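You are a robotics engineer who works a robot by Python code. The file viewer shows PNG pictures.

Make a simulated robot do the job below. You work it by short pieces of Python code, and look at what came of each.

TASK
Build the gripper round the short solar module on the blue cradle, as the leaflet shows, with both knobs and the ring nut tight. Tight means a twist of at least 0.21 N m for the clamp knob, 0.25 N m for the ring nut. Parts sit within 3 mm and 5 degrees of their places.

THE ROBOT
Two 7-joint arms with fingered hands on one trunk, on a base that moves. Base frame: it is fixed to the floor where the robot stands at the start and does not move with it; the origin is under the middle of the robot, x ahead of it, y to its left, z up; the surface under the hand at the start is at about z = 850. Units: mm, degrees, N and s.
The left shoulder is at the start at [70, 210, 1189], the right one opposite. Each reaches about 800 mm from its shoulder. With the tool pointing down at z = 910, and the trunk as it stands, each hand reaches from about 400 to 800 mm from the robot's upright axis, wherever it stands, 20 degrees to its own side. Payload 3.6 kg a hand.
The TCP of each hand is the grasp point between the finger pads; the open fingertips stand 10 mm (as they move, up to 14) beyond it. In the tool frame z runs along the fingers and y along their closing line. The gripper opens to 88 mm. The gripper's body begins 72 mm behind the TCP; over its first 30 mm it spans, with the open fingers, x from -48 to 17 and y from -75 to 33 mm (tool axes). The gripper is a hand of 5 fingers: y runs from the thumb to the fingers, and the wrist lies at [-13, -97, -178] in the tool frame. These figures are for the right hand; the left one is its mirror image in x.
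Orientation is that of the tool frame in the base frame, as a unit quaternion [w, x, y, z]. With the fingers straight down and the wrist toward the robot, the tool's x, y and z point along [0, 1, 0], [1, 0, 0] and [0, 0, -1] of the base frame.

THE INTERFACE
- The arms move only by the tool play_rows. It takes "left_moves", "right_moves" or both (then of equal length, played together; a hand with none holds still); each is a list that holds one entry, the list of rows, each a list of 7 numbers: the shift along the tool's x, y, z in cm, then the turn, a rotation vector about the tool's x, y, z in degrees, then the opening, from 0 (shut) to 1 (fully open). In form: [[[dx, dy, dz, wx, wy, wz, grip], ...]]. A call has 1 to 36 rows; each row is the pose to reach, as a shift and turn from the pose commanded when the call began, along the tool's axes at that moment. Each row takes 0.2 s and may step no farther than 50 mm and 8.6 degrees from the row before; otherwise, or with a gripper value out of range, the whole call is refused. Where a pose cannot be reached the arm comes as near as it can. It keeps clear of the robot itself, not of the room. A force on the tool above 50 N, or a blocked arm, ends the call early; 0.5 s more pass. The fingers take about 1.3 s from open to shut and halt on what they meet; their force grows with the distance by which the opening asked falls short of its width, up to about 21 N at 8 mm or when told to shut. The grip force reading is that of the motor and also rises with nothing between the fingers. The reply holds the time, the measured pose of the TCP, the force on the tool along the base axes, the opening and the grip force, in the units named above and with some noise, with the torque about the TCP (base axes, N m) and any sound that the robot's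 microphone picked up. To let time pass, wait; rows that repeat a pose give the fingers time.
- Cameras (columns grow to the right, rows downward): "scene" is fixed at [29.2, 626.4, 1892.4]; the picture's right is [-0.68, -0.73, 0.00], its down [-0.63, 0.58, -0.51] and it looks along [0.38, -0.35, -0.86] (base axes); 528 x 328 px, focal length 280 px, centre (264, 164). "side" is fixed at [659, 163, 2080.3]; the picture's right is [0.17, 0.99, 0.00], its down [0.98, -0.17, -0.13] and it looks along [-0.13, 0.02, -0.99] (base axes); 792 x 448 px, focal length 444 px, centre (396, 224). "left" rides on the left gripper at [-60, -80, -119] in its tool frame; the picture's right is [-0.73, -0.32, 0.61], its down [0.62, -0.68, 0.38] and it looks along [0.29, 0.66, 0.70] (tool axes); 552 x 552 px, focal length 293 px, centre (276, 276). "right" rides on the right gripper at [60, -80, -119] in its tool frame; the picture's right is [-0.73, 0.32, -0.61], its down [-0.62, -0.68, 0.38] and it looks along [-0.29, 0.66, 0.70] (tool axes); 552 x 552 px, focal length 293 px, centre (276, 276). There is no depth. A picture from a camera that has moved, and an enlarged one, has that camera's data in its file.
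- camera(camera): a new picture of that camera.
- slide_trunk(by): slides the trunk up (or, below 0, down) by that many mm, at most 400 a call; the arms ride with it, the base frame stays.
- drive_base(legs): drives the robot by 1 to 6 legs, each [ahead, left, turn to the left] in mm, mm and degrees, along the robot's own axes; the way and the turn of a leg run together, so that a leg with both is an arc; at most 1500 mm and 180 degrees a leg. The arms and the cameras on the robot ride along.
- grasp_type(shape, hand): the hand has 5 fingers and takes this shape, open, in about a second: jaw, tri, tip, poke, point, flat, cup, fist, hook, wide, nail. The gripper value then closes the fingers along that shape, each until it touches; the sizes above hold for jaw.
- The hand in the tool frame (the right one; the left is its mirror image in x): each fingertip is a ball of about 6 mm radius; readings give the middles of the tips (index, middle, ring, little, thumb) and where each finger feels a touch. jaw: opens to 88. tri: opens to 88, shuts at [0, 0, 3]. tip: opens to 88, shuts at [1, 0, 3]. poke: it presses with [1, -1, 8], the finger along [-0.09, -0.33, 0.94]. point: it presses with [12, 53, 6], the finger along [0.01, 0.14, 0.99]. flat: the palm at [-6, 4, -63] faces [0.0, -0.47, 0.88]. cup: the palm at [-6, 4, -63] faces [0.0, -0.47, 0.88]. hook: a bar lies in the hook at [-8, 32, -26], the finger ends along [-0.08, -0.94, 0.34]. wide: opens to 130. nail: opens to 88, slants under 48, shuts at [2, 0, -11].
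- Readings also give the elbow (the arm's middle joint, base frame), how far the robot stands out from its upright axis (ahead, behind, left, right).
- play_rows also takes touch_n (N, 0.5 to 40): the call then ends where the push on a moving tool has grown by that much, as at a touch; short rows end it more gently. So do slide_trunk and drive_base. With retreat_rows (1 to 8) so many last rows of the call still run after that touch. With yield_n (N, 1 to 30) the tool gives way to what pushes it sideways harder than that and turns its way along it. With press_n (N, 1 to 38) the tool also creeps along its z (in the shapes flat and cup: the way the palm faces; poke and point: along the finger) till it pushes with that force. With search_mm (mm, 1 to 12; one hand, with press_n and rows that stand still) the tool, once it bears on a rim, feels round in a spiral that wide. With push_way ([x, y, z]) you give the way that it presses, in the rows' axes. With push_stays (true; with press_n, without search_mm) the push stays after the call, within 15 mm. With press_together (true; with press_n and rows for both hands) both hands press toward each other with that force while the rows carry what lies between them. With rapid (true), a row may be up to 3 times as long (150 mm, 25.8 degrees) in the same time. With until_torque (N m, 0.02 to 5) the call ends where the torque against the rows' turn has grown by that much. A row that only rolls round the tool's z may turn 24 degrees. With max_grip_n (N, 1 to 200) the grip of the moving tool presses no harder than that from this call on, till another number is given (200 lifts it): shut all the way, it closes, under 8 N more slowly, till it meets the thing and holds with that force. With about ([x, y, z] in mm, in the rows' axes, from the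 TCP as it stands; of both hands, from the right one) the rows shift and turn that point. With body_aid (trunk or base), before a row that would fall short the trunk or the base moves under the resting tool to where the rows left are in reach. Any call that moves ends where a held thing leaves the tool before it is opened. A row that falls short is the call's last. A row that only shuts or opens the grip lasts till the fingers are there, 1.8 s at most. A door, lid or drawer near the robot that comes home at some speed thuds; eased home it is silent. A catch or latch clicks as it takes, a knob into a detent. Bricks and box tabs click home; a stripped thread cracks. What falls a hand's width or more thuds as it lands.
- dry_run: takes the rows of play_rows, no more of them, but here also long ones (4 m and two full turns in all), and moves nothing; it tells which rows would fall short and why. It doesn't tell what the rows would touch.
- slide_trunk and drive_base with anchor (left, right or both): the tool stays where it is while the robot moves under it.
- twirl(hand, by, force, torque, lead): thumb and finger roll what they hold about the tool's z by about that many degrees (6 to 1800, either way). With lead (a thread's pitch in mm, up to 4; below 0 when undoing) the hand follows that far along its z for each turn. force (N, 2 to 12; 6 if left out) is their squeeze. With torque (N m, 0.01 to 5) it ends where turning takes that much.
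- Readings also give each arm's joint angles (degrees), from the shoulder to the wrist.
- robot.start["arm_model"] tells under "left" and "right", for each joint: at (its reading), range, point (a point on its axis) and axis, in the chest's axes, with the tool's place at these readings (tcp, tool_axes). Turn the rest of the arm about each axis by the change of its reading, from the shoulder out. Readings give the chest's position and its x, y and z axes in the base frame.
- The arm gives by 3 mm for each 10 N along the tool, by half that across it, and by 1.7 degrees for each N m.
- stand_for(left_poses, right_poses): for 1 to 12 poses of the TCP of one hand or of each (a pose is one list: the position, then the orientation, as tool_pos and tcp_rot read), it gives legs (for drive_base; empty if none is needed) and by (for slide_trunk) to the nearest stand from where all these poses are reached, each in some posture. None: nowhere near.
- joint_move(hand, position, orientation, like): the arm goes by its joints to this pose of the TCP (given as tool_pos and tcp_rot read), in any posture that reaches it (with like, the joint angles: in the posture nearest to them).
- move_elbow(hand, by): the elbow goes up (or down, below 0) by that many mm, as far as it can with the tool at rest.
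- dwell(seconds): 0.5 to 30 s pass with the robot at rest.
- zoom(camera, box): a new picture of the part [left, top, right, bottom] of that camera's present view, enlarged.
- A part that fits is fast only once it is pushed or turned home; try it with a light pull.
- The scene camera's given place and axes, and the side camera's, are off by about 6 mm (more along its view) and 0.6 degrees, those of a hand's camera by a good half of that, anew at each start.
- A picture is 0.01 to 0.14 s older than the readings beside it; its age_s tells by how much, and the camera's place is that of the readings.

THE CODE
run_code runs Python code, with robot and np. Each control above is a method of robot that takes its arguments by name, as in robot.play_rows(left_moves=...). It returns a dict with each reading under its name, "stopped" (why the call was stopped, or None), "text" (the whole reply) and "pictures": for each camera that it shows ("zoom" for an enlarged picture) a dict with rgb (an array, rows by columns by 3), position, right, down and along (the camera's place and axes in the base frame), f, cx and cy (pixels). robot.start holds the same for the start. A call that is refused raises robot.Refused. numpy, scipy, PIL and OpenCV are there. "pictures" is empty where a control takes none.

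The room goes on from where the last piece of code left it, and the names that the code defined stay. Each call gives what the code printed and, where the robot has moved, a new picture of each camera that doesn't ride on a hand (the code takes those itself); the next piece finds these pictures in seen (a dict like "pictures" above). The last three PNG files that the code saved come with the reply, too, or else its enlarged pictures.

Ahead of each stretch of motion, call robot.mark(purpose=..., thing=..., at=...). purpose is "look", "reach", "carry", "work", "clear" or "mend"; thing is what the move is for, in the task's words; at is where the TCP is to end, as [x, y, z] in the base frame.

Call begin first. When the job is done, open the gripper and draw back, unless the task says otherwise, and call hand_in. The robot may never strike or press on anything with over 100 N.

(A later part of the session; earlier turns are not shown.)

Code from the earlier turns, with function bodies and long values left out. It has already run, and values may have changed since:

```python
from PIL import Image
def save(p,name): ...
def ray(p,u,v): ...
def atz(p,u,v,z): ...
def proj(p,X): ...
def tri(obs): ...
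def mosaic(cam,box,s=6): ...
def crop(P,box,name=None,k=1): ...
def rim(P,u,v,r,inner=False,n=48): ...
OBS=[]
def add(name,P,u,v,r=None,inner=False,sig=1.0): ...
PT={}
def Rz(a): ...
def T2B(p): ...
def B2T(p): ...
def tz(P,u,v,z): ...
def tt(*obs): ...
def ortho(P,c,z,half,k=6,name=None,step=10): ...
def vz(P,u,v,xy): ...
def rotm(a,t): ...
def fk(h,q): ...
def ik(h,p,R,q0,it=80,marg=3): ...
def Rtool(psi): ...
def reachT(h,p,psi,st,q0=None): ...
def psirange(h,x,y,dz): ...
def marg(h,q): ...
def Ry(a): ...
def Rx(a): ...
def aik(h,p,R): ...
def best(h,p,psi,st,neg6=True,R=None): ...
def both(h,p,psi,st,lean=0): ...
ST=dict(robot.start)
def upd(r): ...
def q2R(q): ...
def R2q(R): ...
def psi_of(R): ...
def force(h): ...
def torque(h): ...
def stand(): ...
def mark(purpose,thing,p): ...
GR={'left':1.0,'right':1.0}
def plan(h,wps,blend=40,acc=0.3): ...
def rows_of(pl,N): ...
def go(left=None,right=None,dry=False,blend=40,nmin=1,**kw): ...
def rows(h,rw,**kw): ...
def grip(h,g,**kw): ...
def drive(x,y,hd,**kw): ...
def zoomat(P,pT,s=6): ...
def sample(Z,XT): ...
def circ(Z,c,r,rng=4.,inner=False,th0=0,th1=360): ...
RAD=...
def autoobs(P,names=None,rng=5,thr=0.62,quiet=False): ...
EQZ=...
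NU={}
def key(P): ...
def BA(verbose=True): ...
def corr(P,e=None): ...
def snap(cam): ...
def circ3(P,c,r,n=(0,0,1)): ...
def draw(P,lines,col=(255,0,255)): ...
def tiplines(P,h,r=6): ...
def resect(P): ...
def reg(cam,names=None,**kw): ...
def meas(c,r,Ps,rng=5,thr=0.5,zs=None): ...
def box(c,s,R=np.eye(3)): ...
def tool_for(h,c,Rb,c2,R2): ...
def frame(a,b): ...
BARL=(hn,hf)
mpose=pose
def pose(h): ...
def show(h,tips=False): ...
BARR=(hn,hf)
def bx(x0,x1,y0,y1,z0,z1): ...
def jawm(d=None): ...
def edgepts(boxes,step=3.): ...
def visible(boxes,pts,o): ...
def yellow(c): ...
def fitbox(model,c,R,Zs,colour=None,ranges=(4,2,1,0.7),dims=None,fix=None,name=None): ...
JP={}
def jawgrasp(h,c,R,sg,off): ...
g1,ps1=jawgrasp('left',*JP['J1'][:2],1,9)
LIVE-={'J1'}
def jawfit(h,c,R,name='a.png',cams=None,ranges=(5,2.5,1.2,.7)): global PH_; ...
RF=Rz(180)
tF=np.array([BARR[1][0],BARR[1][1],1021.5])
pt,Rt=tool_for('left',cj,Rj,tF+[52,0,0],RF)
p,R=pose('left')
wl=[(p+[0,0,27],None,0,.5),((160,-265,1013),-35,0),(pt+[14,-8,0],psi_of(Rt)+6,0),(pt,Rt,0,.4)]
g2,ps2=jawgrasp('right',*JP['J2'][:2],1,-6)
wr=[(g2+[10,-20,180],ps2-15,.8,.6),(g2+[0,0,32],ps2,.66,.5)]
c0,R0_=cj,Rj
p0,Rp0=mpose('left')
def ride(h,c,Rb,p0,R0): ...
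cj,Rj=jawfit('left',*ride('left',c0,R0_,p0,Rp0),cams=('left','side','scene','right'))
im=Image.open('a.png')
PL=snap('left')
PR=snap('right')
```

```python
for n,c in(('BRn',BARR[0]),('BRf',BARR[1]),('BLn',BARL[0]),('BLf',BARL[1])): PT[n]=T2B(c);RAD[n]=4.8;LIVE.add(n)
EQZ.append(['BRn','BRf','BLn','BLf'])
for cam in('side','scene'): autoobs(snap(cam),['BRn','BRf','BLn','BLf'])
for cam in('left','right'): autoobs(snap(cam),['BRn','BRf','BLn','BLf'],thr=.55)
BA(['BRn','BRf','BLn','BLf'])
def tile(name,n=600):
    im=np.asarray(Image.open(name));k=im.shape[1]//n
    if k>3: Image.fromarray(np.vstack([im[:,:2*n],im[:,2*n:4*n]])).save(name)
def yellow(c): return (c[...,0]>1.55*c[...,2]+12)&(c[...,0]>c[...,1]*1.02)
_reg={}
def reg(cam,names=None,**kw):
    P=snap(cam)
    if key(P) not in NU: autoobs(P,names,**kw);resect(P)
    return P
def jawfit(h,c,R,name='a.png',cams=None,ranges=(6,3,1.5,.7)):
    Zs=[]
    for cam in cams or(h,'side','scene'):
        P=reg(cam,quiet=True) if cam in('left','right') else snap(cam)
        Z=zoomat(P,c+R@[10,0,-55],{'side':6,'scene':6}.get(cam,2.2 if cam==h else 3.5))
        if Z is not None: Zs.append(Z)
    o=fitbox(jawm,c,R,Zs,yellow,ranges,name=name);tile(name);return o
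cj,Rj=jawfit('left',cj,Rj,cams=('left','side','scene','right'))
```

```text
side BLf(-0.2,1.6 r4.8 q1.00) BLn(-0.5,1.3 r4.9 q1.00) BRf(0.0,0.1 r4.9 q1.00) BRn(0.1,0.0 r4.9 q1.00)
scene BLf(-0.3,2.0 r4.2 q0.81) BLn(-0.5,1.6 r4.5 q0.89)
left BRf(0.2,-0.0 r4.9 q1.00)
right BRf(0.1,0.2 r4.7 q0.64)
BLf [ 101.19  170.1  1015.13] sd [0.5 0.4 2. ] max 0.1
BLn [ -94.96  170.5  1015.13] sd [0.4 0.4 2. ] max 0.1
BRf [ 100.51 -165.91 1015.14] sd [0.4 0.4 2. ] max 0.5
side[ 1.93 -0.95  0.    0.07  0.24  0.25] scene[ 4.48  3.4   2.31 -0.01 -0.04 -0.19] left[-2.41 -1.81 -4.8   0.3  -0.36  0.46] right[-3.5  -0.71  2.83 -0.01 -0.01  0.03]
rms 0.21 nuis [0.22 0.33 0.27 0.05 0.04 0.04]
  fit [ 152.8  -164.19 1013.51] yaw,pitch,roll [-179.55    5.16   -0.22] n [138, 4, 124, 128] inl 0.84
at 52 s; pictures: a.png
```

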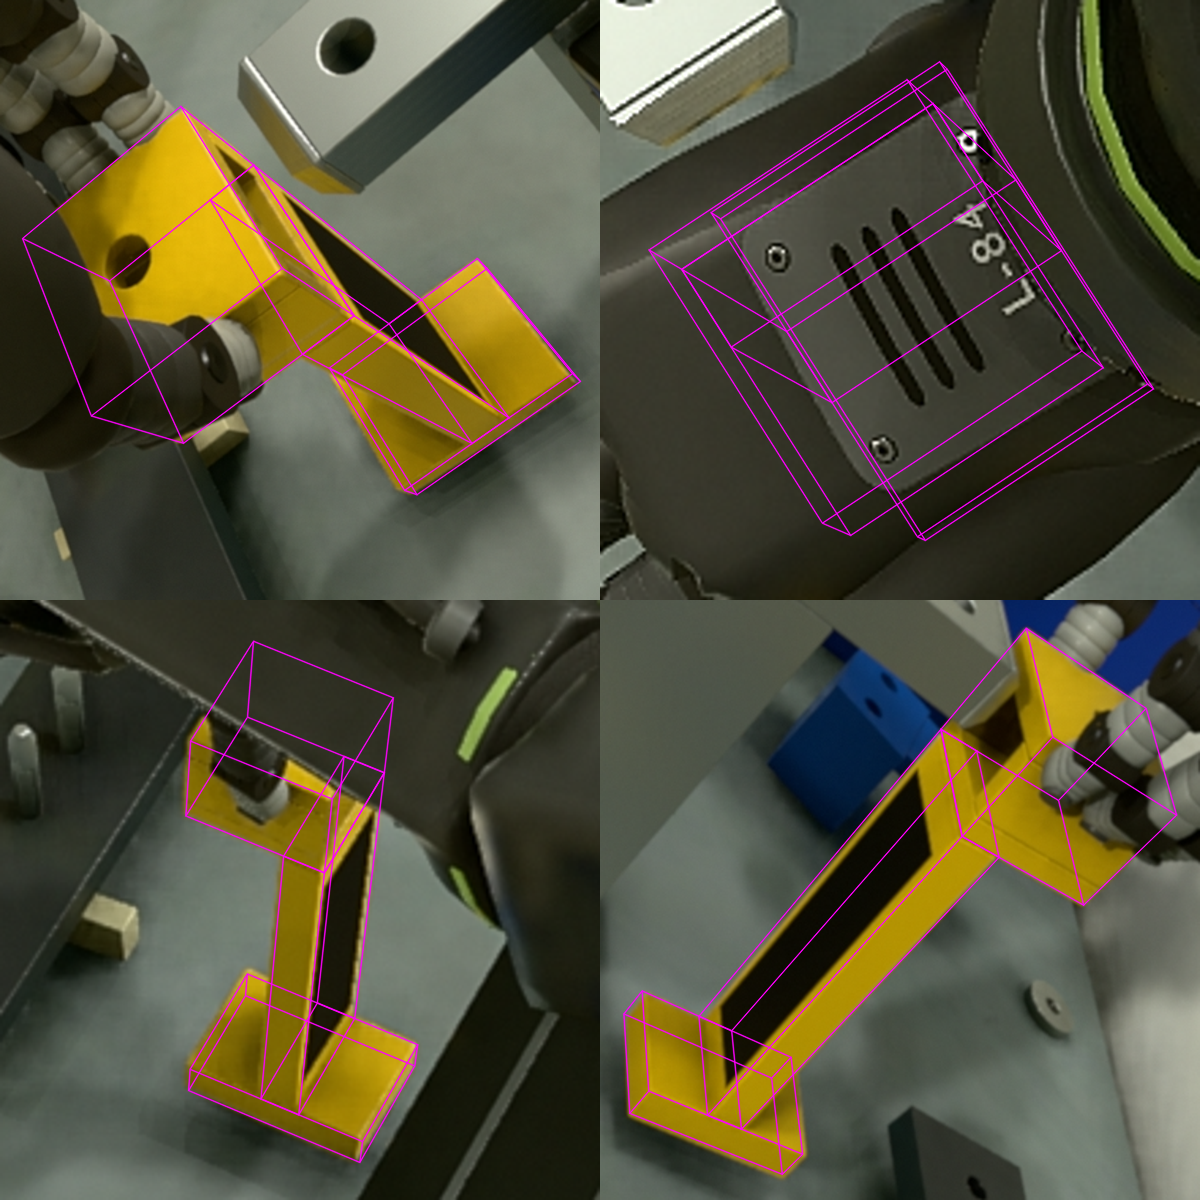

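```python
def fixedzoom(cam,box): return np.asarray(robot.zoom(camera=cam,box=box)['pictures']['zoom']['rgb'])
b=[240,280,440,480]
i0=fixedzoom('left',b);print(ST['left_fingertips'])
r=upd(robot.dwell(seconds=0.5));show('left',True)
i1=fixedzoom('left',b)
Image.fromarray(np.hstack([i0,i1,np.clip(128+2*(i1.astype(int)-i0),0,255).astype(np.uint8)])).save('b.png')
cj2,Rj2=jawfit('left',cj,Rj,cams=('left','scene','right'),ranges=(3,1.5,.7))
```

```text
[[-5.8, 22.1, 3.4], [9.7, 21.6, 3.2], [23.5, 21.4, 1.0], [36.0, 28.1, -10.0], [1.2, -23.2, 2.5]]
t=52.1 left p=[ 146.  -165.5 1012.2] psi=-93.8 z=[-0.  -0.6] w=29.3 g=20.9 F=[-0.7 -0.4 -2.3] M=[ 0.02 -0.01  0.  ] q=[ 76.  29. -93.  54. 124. -65. -82.] stop=None
  tips [[-5.8, 22.1, 3.4], [9.7, 21.6, 3.2], [23.3, 21.4, -0.3], [35.6, 27.2, -10.0], [-0.1, -23.4, 2.0]]
  > left_mean force: [-0.18, 0.05, -2.85]
  > left_touch: [[-6.6, 18.7, 3.4], [9.4, 18.5, 3.1], [23.4, 17.2, 0.7], -, [0.8, -20.5, 1.7]]
 resect 5 [ 0.3  -0.46  0.35  0.08  0.   -0.02] 0.19
 resect 7 [ 0.06  0.   -0.12 -0.    0.02  0.05] 0.15
  fit [ 152.54 -164.11 1013.43] yaw,pitch,roll [179.34   6.15   0.1 ] n [136, 128, 130] inl 0.92
at 52 s; pictures: scene, side, b.png, a.png
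```

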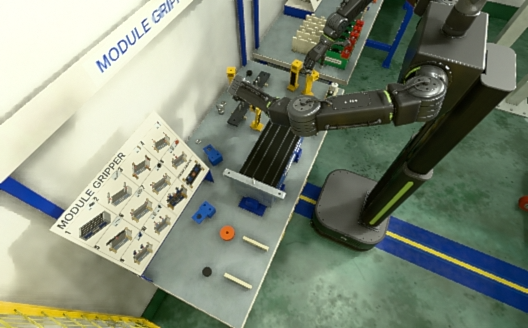

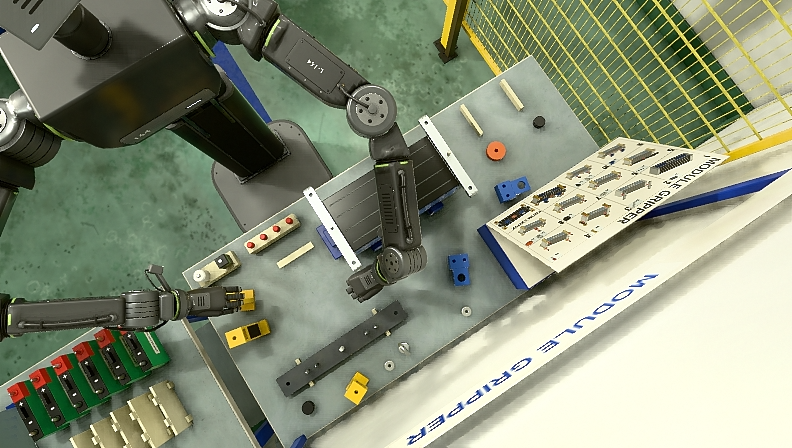

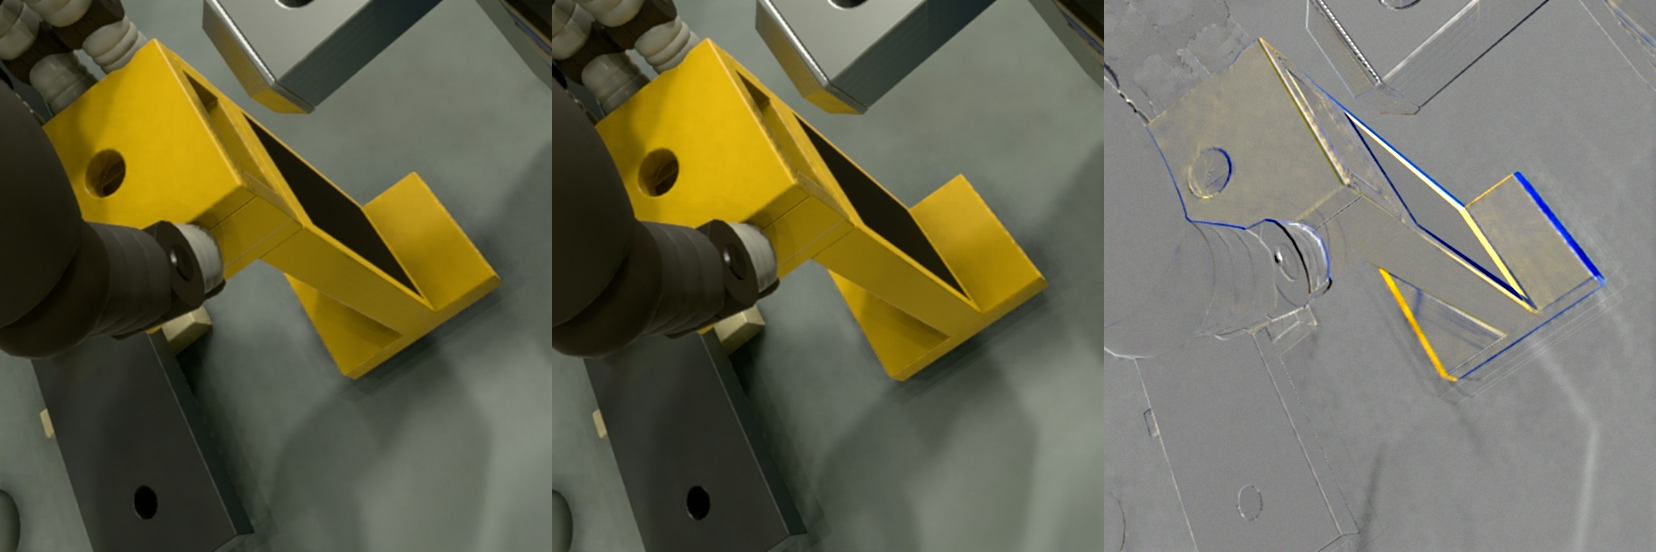

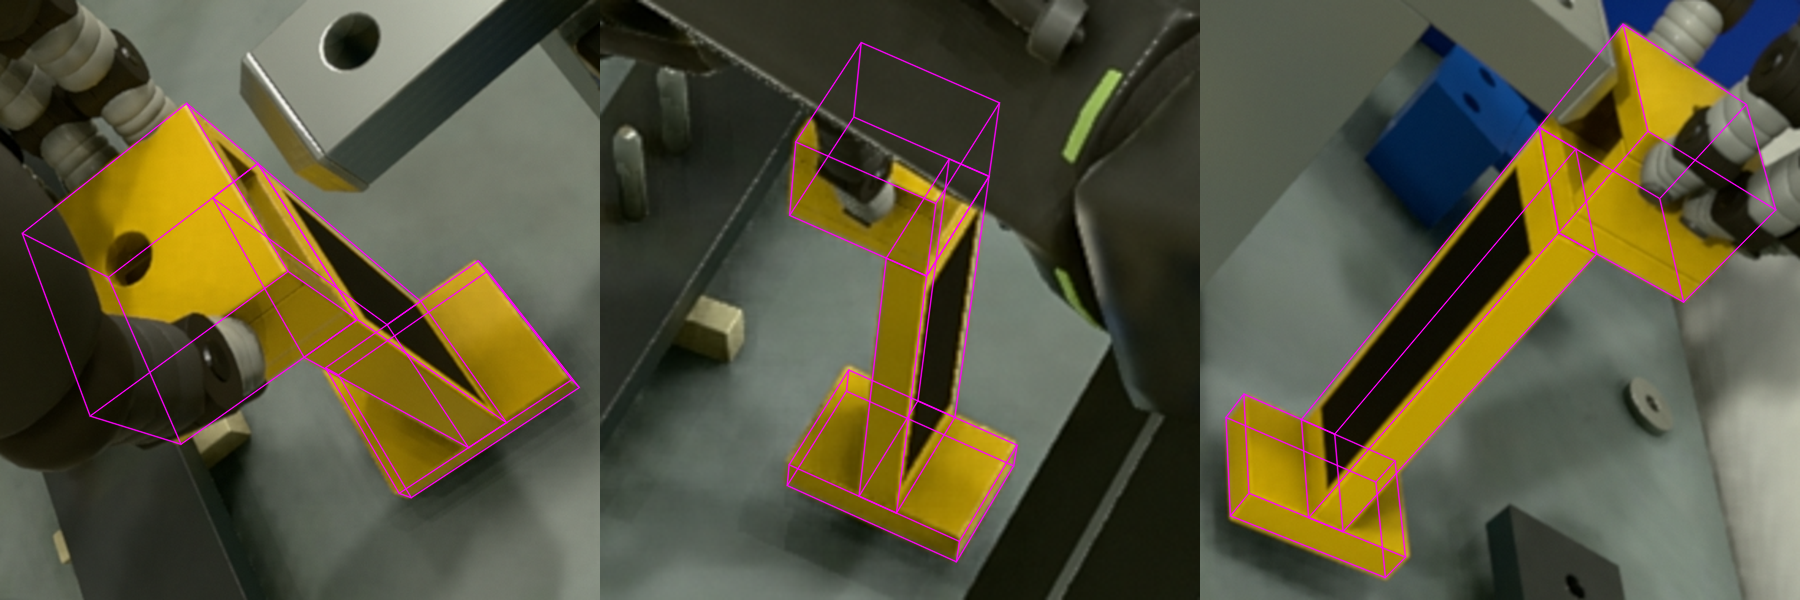

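```python
cj,Rj=cj2,Rj2
tF=B2T(PT['BRf'])+[0,0,6.5]
pt,Rt=tool_for('left',cj,Rj,tF+[47,0,0.3],RF);print(pt,psi_of(Rt))
c0,R0_=cj,Rj;p0,Rp0=mpose('left')
go(left=[(pt,Rt,0,.5)])
cj,Rj=jawfit('left',*ride('left',c0,R0_,p0,Rp0),cams=('left','scene','right'),ranges=(4,2,1,.7))
print('mouth',cj+Rj@[22.4,0,-14.7],'bar',tF-[0,0,14.5])
```

```text
[ 139.68 -167.12 1021.77] -92.9687247604115
t=53.1 left p=[ 140.3 -168.6 1021.1] psi=-92.8 z=[-5.8 -0.2] w=29.3 g=21.0 F=[-0.3 -0.5 -2.2] M=[-0.   -0.03  0.01] q=[ 77.  26. -93.  49. 126. -71. -80.] stop=None
  > left_touch: [[-4.8, 19.0, 3.4], [9.2, 18.3, 3.0], [23.0, 17.7, 0.1], -, [0.7, -20.0, 2.6]]
 resect 4 [ 0.01  0.68  0.46 -0.03  0.01 -0.  ] 0.27
 resect 6 [ 0.04 -0.02 -0.1  -0.01  0.02  0.05] 0.12
  fit [ 146.75 -166.26 1021.8 ] yaw,pitch,roll [179.84   1.08  -0.07] n [139, 92, 132] inl 0.91 
mouth [ 124.63 -166.18 1006.68] bar [ 100.51 -165.91 1007.14]
at 53 s; pictures: scene, side, a.png
```

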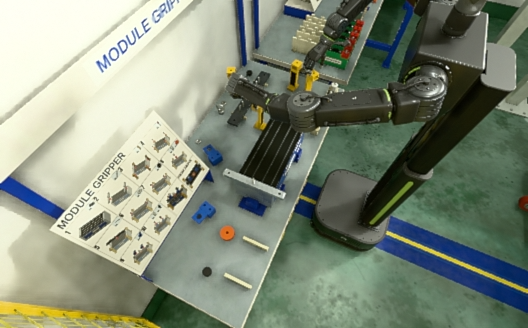

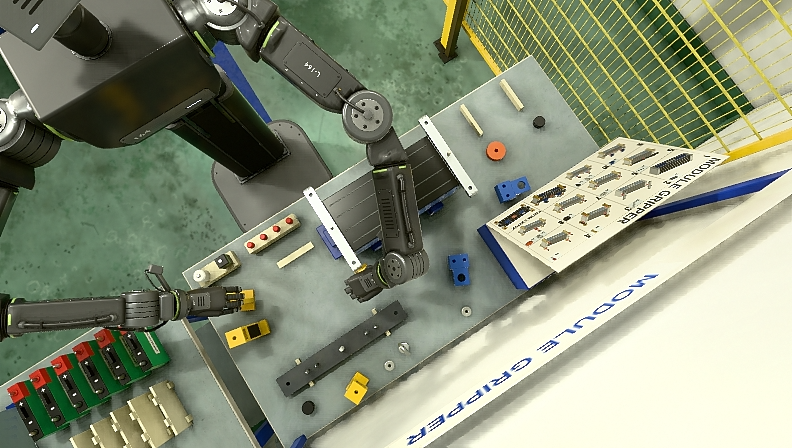

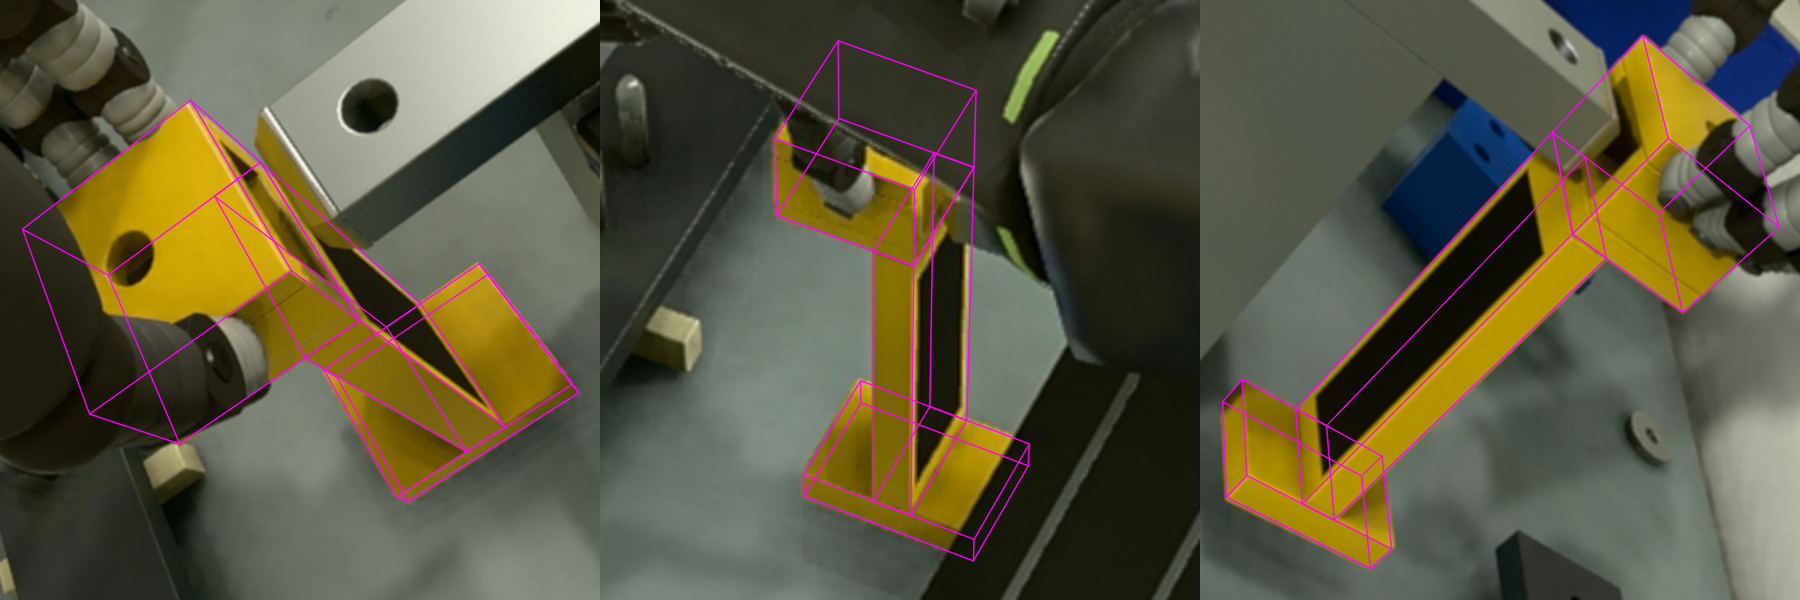

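```python
p,R=pose('left');d=tF[0]-cj[0]
mark('work','jaw',p+[d,0,0])
c0,R0_=cj,Rj;p0,Rp0=mpose('left')
go(left=[(p+[-6,0.3,0.7],None,0,.1),(p+[d-1.5,0.3,0.5],None,0,.1)],blend=2,touch_n=5)
cj,Rj=jawfit('left',ride('left',c0,R0_,p0,Rp0)[0],RF,cams=('left','scene','right'),ranges=(4,2,1,.7));print(tF)
```

```text
t=55.7 left p=[  93.  -166.5 1022.2] psi=-92.8 z=[-6.2 -0.3] w=29.3 g=21.1 F=[ 1.5 -0.8 -1.4] M=[ 0.02 -0.01  0.  ] q=[ 77.  37. -95.  69. 124. -64. -72.] stop=None
  > left_touch: [[-4.2, 17.9, 3.0], [9.0, 18.8, 3.0], [23.9, 17.5, -0.5], -, [-0.2, -20.0, 2.0]]
 resect 4 [ 0.48  0.9  -0.89  0.17 -0.15 -0.01] 1.98
 resect 2 [ 0.06  0.02 -0.15 -0.02  0.02  0.01] 0.17
  fit [  99.05 -164.5  1022.07] yaw,pitch,roll [-179.63    1.18   -0.06] n [63, 18, 100] inl 0.88 
[ 100.51 -165.91 1021.64]
at 56 s; pictures: scene, side, a.png
```

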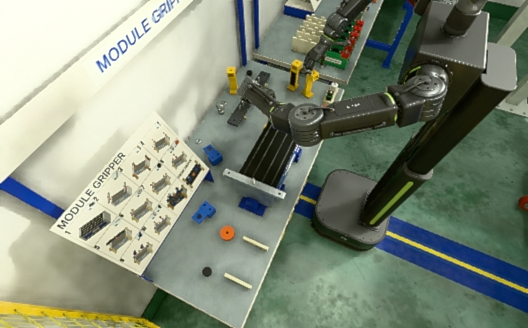

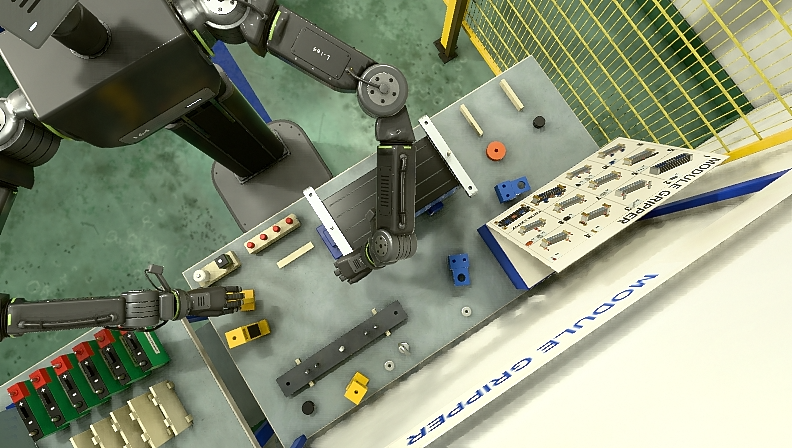

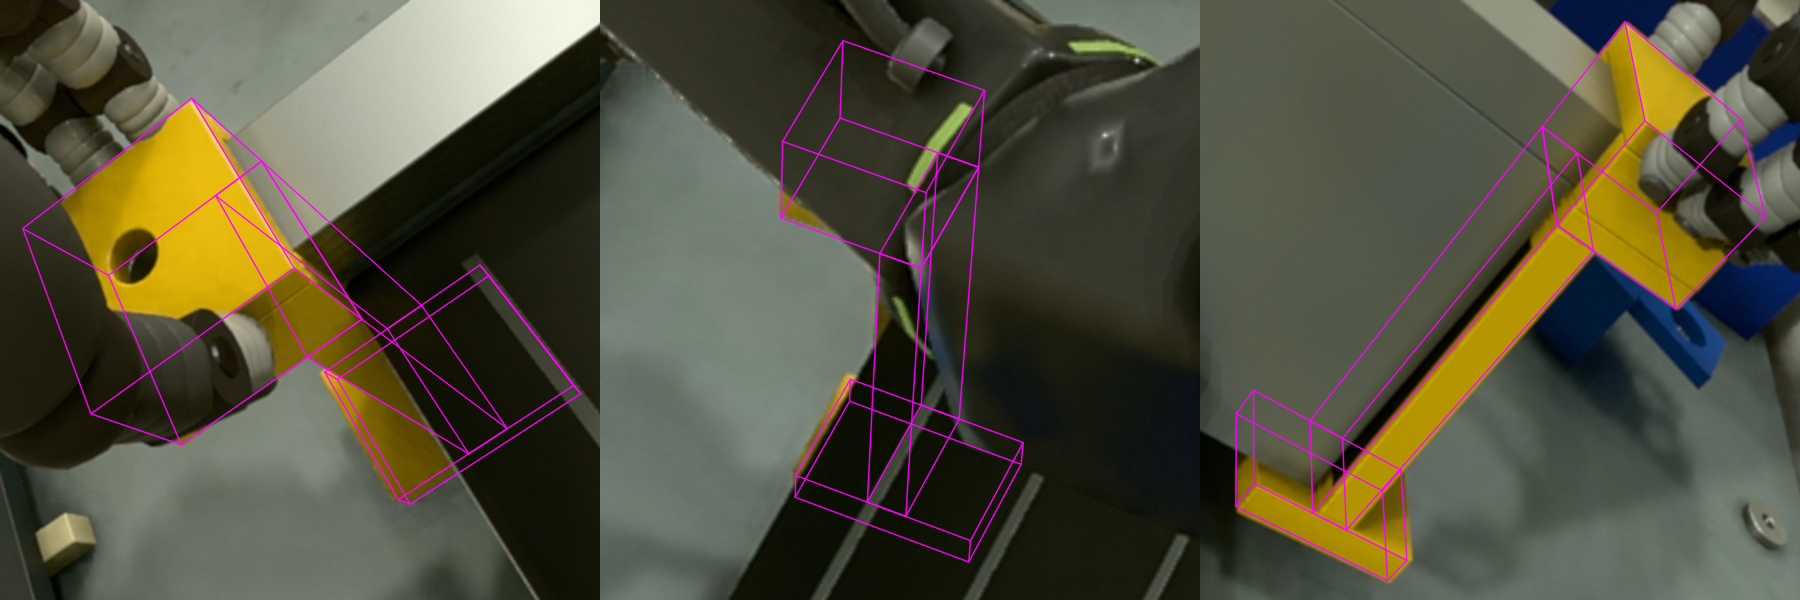

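```python
LIVE-={'BRf'}
kk=key(snap('left'));OBS[:]=[o for o in OBS if key(o['P'])!=kk];NU.pop(kk,None)
p,R=pose('left')
mark('clear','jaw',(0,40,1140))
grip('left',.62)
def shape(h,s):
    r=upd(robot.grasp_type(shape=s,hand=h));GR[h]=1.0;show(h,True)
c2,R2=JP['J2'][:2]
g2=c2+R2@[9.5,0,-1.5]
mark('reach','jaw',g2)
shape('right','tri')
wl=[(p+[0,0,50],None,.7,.6),((40,-60,1130),-88,.8),((0,40,1140),-85,.8)]
wr=[(g2+[0,0,18],ps2,.64,.3),(g2,ps2,.58,.15)]
go(left=wl,right=wr,dry=True)
go(left=wl,right=wr,blend=[25,40])
print(ST['right_fingertips'])
PR=reg('right');p,R=mpose('right');save(draw(crop(zoomat(PR,p,2.5),(0,0,552,552),None,2),tiplines(PR,'right')),'b.png')
PS=snap('side');PC=snap('scene');PL=reg('left')
cFR=meas(tF,4.8,[PS,PC,PL]);meas(B2T(PT['BRn']),4.8,[PS,PC,PL])
save(crop(zoomat(PS,tF,6),(300,130,500,330),None,4),'a.png')
```

```text
t=57.1 left p=[  91.4 -165.8 1020.7] psi=-92.8 z=[-6.3 -0.3] w=54.7 g=0.0 F=[ 0.4  0.1 -0.4] M=[ 0.01 -0.03 -0.01] q=[ 77.  37. -95.  70. 124. -64. -72.] stop=None
  tips [[-5.4, 33.3, 3.2], [8.2, 32.7, 2.8], [23.6, 32.1, 0.0], [36.2, 34.4, -10.4], [0.1, -34.9, 3.3]]
  > left_mean force: [0.22, -0.03, -0.41]
t=58.0 right p=[  -3.9 -462.5 1018.3] psi=63.0 z=[-0.3 -0.1] w=80.3 g=0.0 F=[0.6 0.2 0.7] M=[-0.02 -0.06  0.02] q=[  95.   57. -124.  115.   82.  -25.   -5.] stop=None
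  tips [[7.4, 45.7, 4.3], [-7.2, 49.6, 2.8], [-20.6, -6.3, -43.8], [-30.9, -6.9, -47.0], [-0.4, -49.9, 1.3]]
10 rows: every row is in reach
left fingertips at the last pose, as now bent (base frame): [[435.0, 197.0, 1137.0], [448.0, 203.0, 1137.0], [461.0, 210.0, 1140.0], [472.0, 214.0, 1150.0], [408.0, 259.0, 1137.0]]
right fingertips at the last pose, as now bent (base frame): [[629.0, -191.0, 990.0], [643.0, -188.0, 990.0], [653.0, -245.0, 1038.0], [663.0, -247.0, 1044.0], [629.0, -288.0, 992.0]]
t=61.5 left p=[  -1.2   39.2 1140.5] psi=-85.0 z=[-0.1  0.1] w=70.2 g=0.0 F=[-0.3  1.2 -0.9] M=[-0.01  0.01 -0.01] q=[ 89.  78. -92.  95. 125. -74. -74.] stop=None
t=61.5 right p=[  10.8 -469.8  992.8] psi=62.8 z=[-0.3 -0.1] w=51.2 g=0.1 F=[-0.3 -0.4  0.5] M=[-0.04 -0.01 -0.03] q=[  91.   55. -123.  110.   87.  -23.  -12.] stop=None
[[7.1, 32.4, 3.6], [-8.4, 32.4, 2.1], [-21.1, -5.8, -46.7], [-30.7, -6.1, -52.1], [-0.4, -32.1, 1.8]]
right B1a(-1.4,-1.3 r4.3 q0.65) B1b(-1.4,-1.5 r4.3 q0.67) B1c(-0.7,-0.0 r10.9 q0.65) J2(-0.1,0.1 r4.7 q1.00) J3(-0.4,0.2 r4.6 q0.96)
 resect 5 [ 0.07  0.08 -0.19 -0.    0.04  0.03] 0.32
left B1a(0.7,-1.2 r4.4 q1.00) B1b(0.6,-1.2 r4.4 q0.97) B1c(1.0,-1.0 r11.1 q0.78) BRn(0.8,-1.5 r4.7 q1.00) J2(1.7,-2.3 r4.4 q0.88) J3(2.0,-2.6 r4.3 q0.75) W2(1.0,-1.0 r4.3 q0.89)
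 resect 7 [ 0.33  0.38 -0.9  -0.    0.11  0.05] 0.34
  meas [  99.82 -165.28 1022.45]  side:(99.7,-165.3) r4.7 q1.00 scene:(99.9,-165.2) r4.4 q0.76 left:(97.3,-165.3) r4.8 q0.28
  meas [ -95.79 -166.39 1015.2 ]  side:(-95.9,-166.4) r4.9 q1.00 scene:(-95.8,-166.5) r4.2 q0.79 left:(-95.7,-166.3) r4.7 q0.99
at 61 s; pictures: scene, side, b.png, a.png
```

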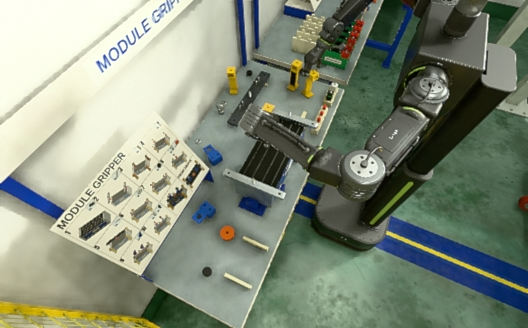

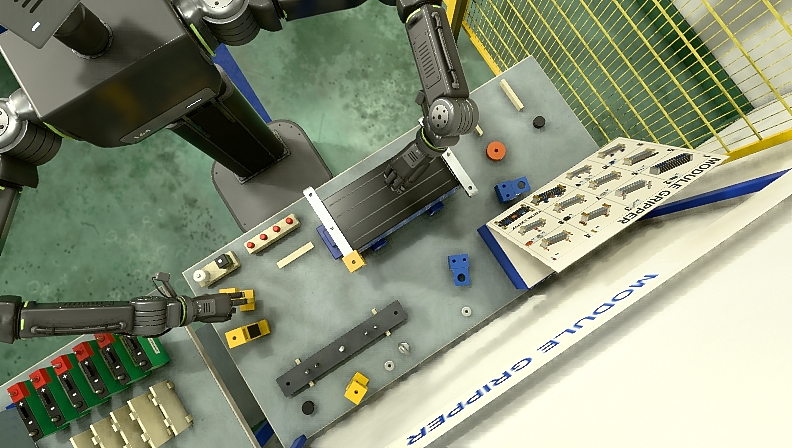

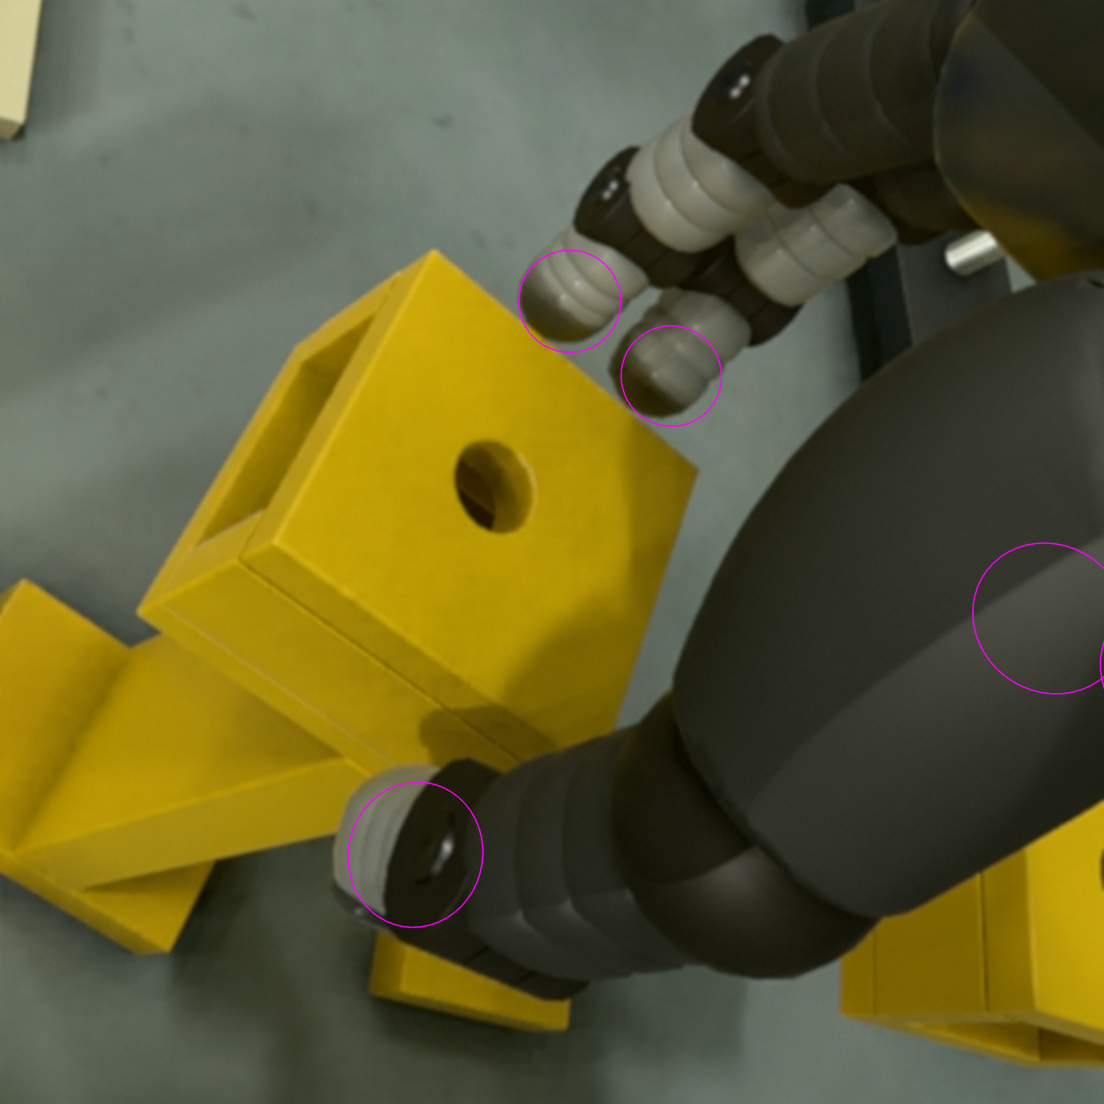

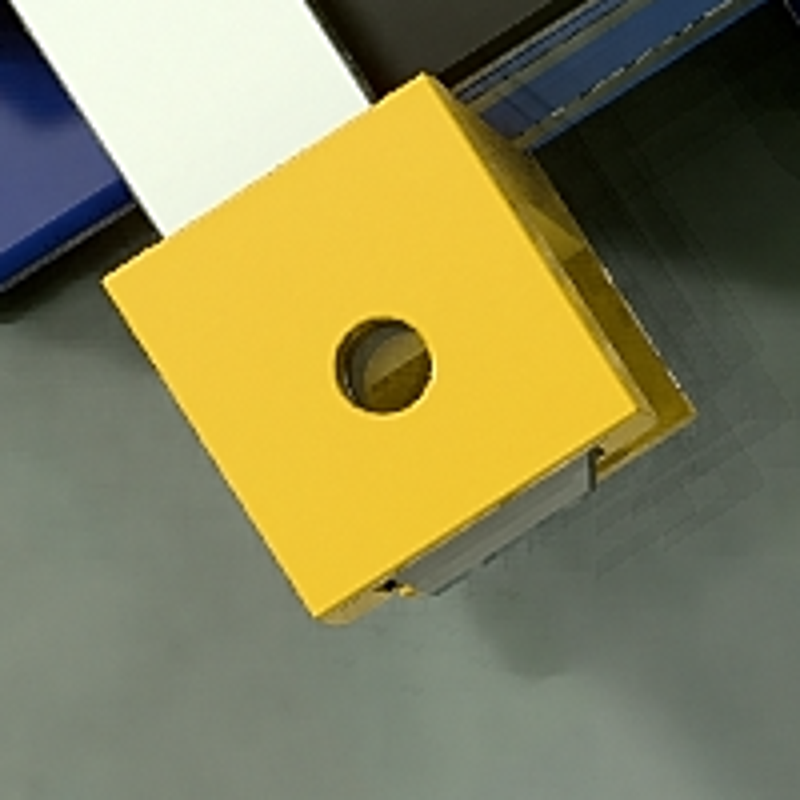

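```python
grip('right',0);LIVE-={'J2'}
cj,Rj=jawfit('right',c2,R2,cams=('right','side'),ranges=(3,1.5,.7),name='b.png')
tN=B2T(PT['BRn'])+[0,0,6.6]
pt,Rt=tool_for('right',cj,Rj,tN+[-52,0,2],np.eye(3));print(pt,psi_of(Rt))
p,R=pose('right')
wr=[(p+[0,0,85],None,0,.6),((-60,-330,1082),78,0),(pt+[-12,-12,45],psi_of(Rt),0),(pt,Rt,0,.4)]
go(right=wr,dry=True,blend=[35,60,30])
mark('carry','jaw',pt+[52,0,0])
c0,R0_=cj,Rj;p0,Rp0=mpose('right')
go(right=wr,blend=[35,60,30])
cj,Rj=jawfit('right',*ride('right',c0,R0_,p0,Rp0),cams=('right','side','scene','left'),ranges=(8,5,3,1.5,.7))
p,R=mpose('right');print('in hand',(cj-p)@R)
```

```text
t=63.1 right p=[  10.8 -469.7  992.7] psi=63.0 z=[-0.3 -0.1] w=29.3 g=21.1 F=[ 0.7 -0.9 -0.1] M=[ 0.01 -0.01  0.04] q=[  91.   55. -123.  110.   87.  -23.  -12.] stop=None
  tips [[6.7, 22.4, 2.8], [-8.0, 22.6, 3.3], [-20.7, -6.6, -50.8], [-30.0, -6.8, -55.8], [0.5, -23.0, 3.1]]
  > right_mean force: [0.04, 0.02, -0.06]
  > right_touch: [[7.3, 18.2, 3.1], [-7.9, 19.0, 2.9], -, -, [-0.6, -18.4, 3.4]]
 resect 5 [ 0.21  0.22 -0.23 -0.    0.04  0.03] 0.3
  fit [   1.62 -465.06  995.7 ] yaw,pitch,roll [-27.82  -0.08   0.07] n [143, 95] inl 0.94 
[-137.81 -166.72 1020.56] 90.60808550712002
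15 rows: every row is in reach
right fingertips at the last pose, as now bent (base frame): [[363.0, 2.0, 1017.0], [377.0, 8.0, 1017.0], [400.0, -13.0, 1071.0], [408.0, -10.0, 1076.0], [387.0, -37.0, 1018.0]]
t=66.8 right p=[-139.2 -164.3 1019.7] psi=90.4 z=[-0.2 -0.1] w=28.6 g=21.1 F=[-0.4 -0.1 -3.1] M=[0.   0.01 0.03] q=[  86.    8. -113.  112.   59.  -36.   28.] stop=None
  > right_touch: [[7.3, 18.3, 2.5], [-8.4, 19.4, 2.7], -, -, [0.5, -19.9, 2.8]]
 resect 6 [ 0.37  0.26 -0.86 -0.02  0.1   0.05] 0.31
  fit [-147.6  -164.27 1022.79] yaw,pitch,roll [-0.77  1.85  0.06] n [139, 56, 95, 137] inl 0.93 
in hand [ 8.41  0.12 -3.05]
at 67 s; pictures: scene, side, b.png, a.png
```

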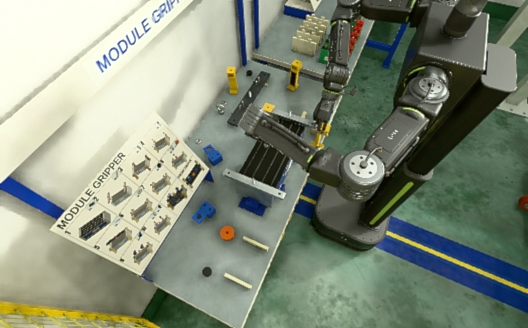

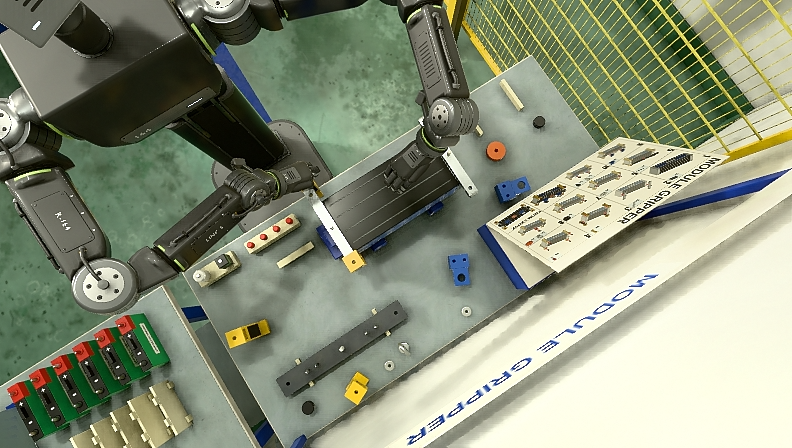

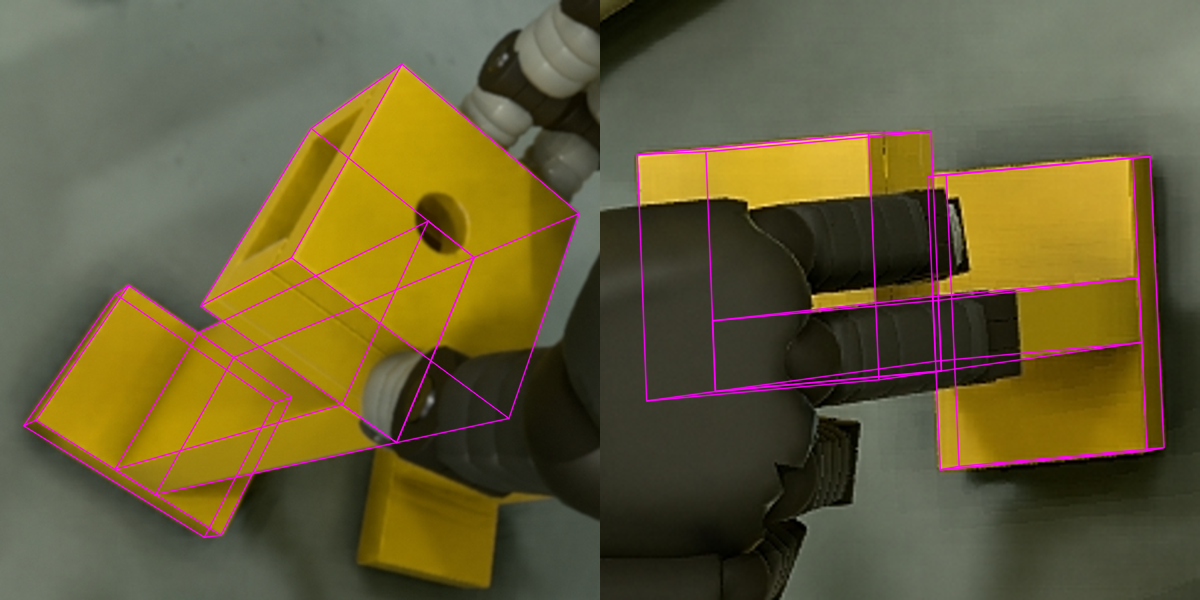

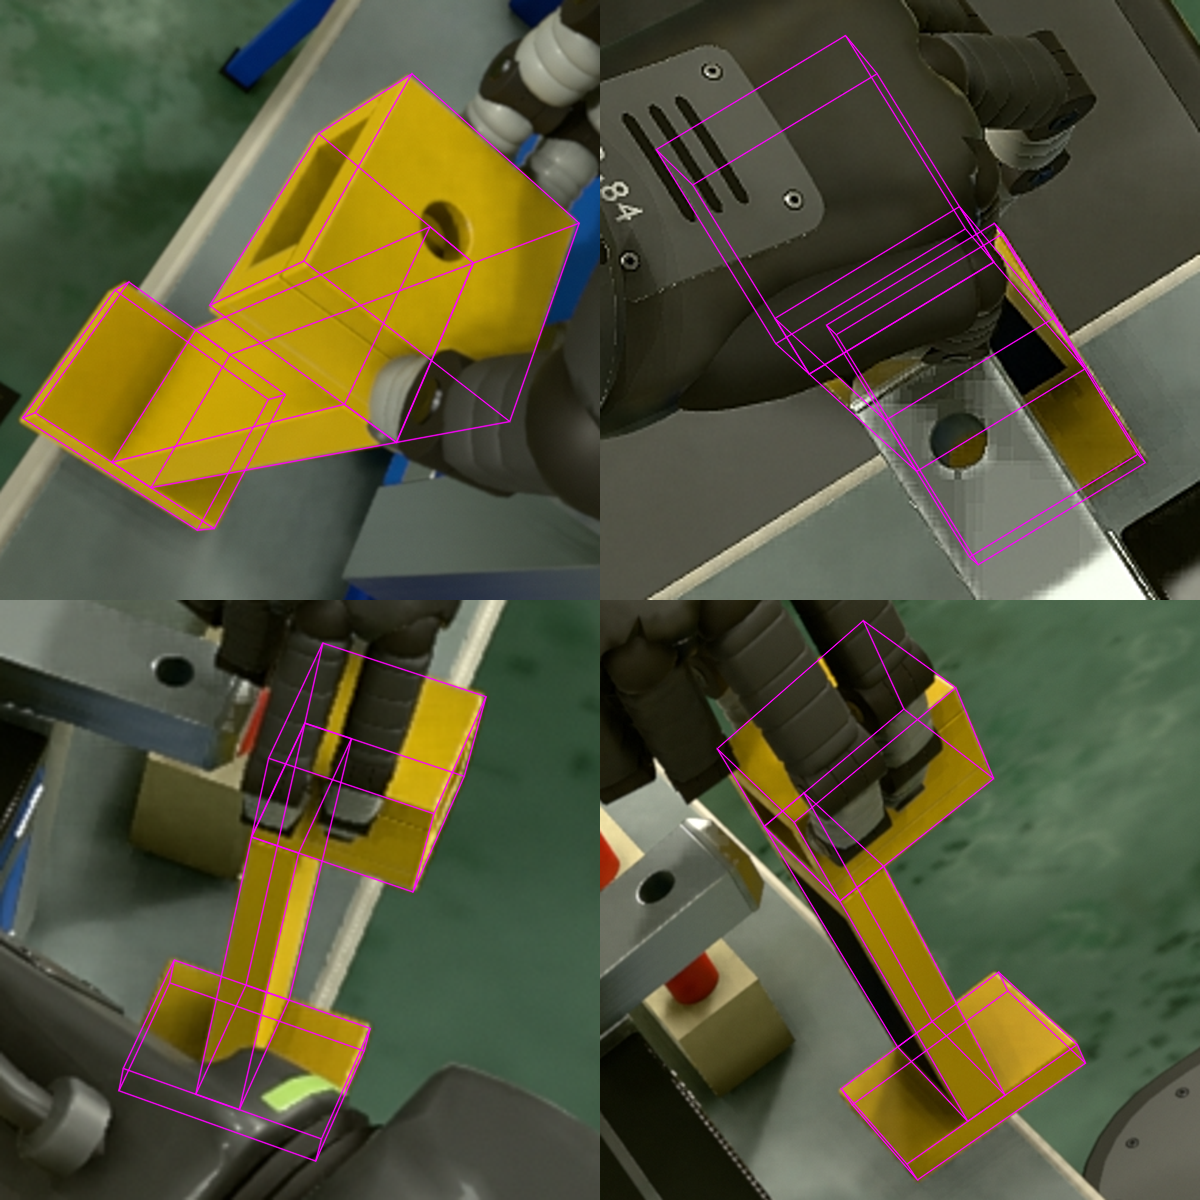

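```python
def slide_on(h,cj,Rj,t,sg,cams):
    RT=np.eye(3) if sg>0 else Rz(180)
    pt,Rt=tool_for(h,cj,Rj,t+[-45.5*sg,0,0],RT)
    p0,Rp0=mpose(h)
    go(**{h:[(pt,Rt,0,.4)]})
    cj,Rj=jawfit(h,*ride(h,cj,Rj,p0,Rp0),cams=cams,ranges=(4,2,1,.7))
    e=t-[0,0,14.7]-(cj+Rj@[22.4,0,-14.7]);print('mouth error',e)
    if max(abs(e[1:]))>3: return cj,Rj
    p,R=pose(h);d=t[0]-cj[0];p0,Rp0=mpose(h)
    mark('work','jaw',p+[d,0,0])
    go(**{h:[(p+[3*sg,e[1],e[2]],None,0,.1),(p+[d+1.2*sg,e[1],e[2]],None,0,.1)]},blend=2,touch_n=5)
    return ride(h,cj,Rj,p0,Rp0)
LIVE-={'BRn'}
cj,Rj=slide_on('right',cj,Rj,tN,1,('right','scene','left'))
cj,Rj=jawfit('right',cj,Rj,cams=('right','scene','left'),ranges=(3,1.5,.7));print(tN)
```

```text
t=67.6 right p=[-131.3 -167.5 1021.3] psi=91.3 z=[ 1.7 -0.1] w=28.6 g=21.0 F=[-1.1 -0.2 -3. ] M=[ 0.03 -0.01 -0.01] q=[  86.    8. -113.  112.   58.  -36.   27.] stop=None
  > right_touch: [[6.8, 19.1, 2.5], [-7.7, 18.7, 3.0], -, -, [0.6, -19.5, 2.3]]
 resect 3 [ 0.35 -0.33 -0.11  0.06  0.09 -0.06] 0.18
 resect 5 [ 0.15  0.11 -0.66  0.05  0.04 -0.02] 0.35
  fit [-139.74 -166.77 1022.39] yaw,pitch,roll [ 0.16  0.22 -0.08] n [141, 103, 136] inl 0.92 
mouth error [21.8   0.31 -0.67]
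t=70.1 right p=[ -87.  -166.9 1019.5] psi=91.3 z=[ 1.7 -0.1] w=28.6 g=20.6 F=[-1.2  0.1 -1.1] M=[ 0.02 -0.02  0.  ] q=[  90.    7. -115.  104.   71.  -29.   15.] stop=None
  > right_touch: [[7.1, 19.4, 2.9], [-8.1, 19.2, 2.2], -, -, [-0.2, -19.0, 2.7]]
 resect 1 [-0.13 -0.31  0.31  0.11 -0.05 -0.  ] 0.15
 resect 5 [ 0.14  0.12 -0.64  0.05  0.04 -0.02] 0.36
  fit [ -95.83 -166.62 1021.76] yaw,pitch,roll [-0.14  0.21 -0.11] n [139, 89, 111] inl 0.9 
[ -95.59 -166.41 1021.64]
at 70 s; pictures: scene, side, a.png
```

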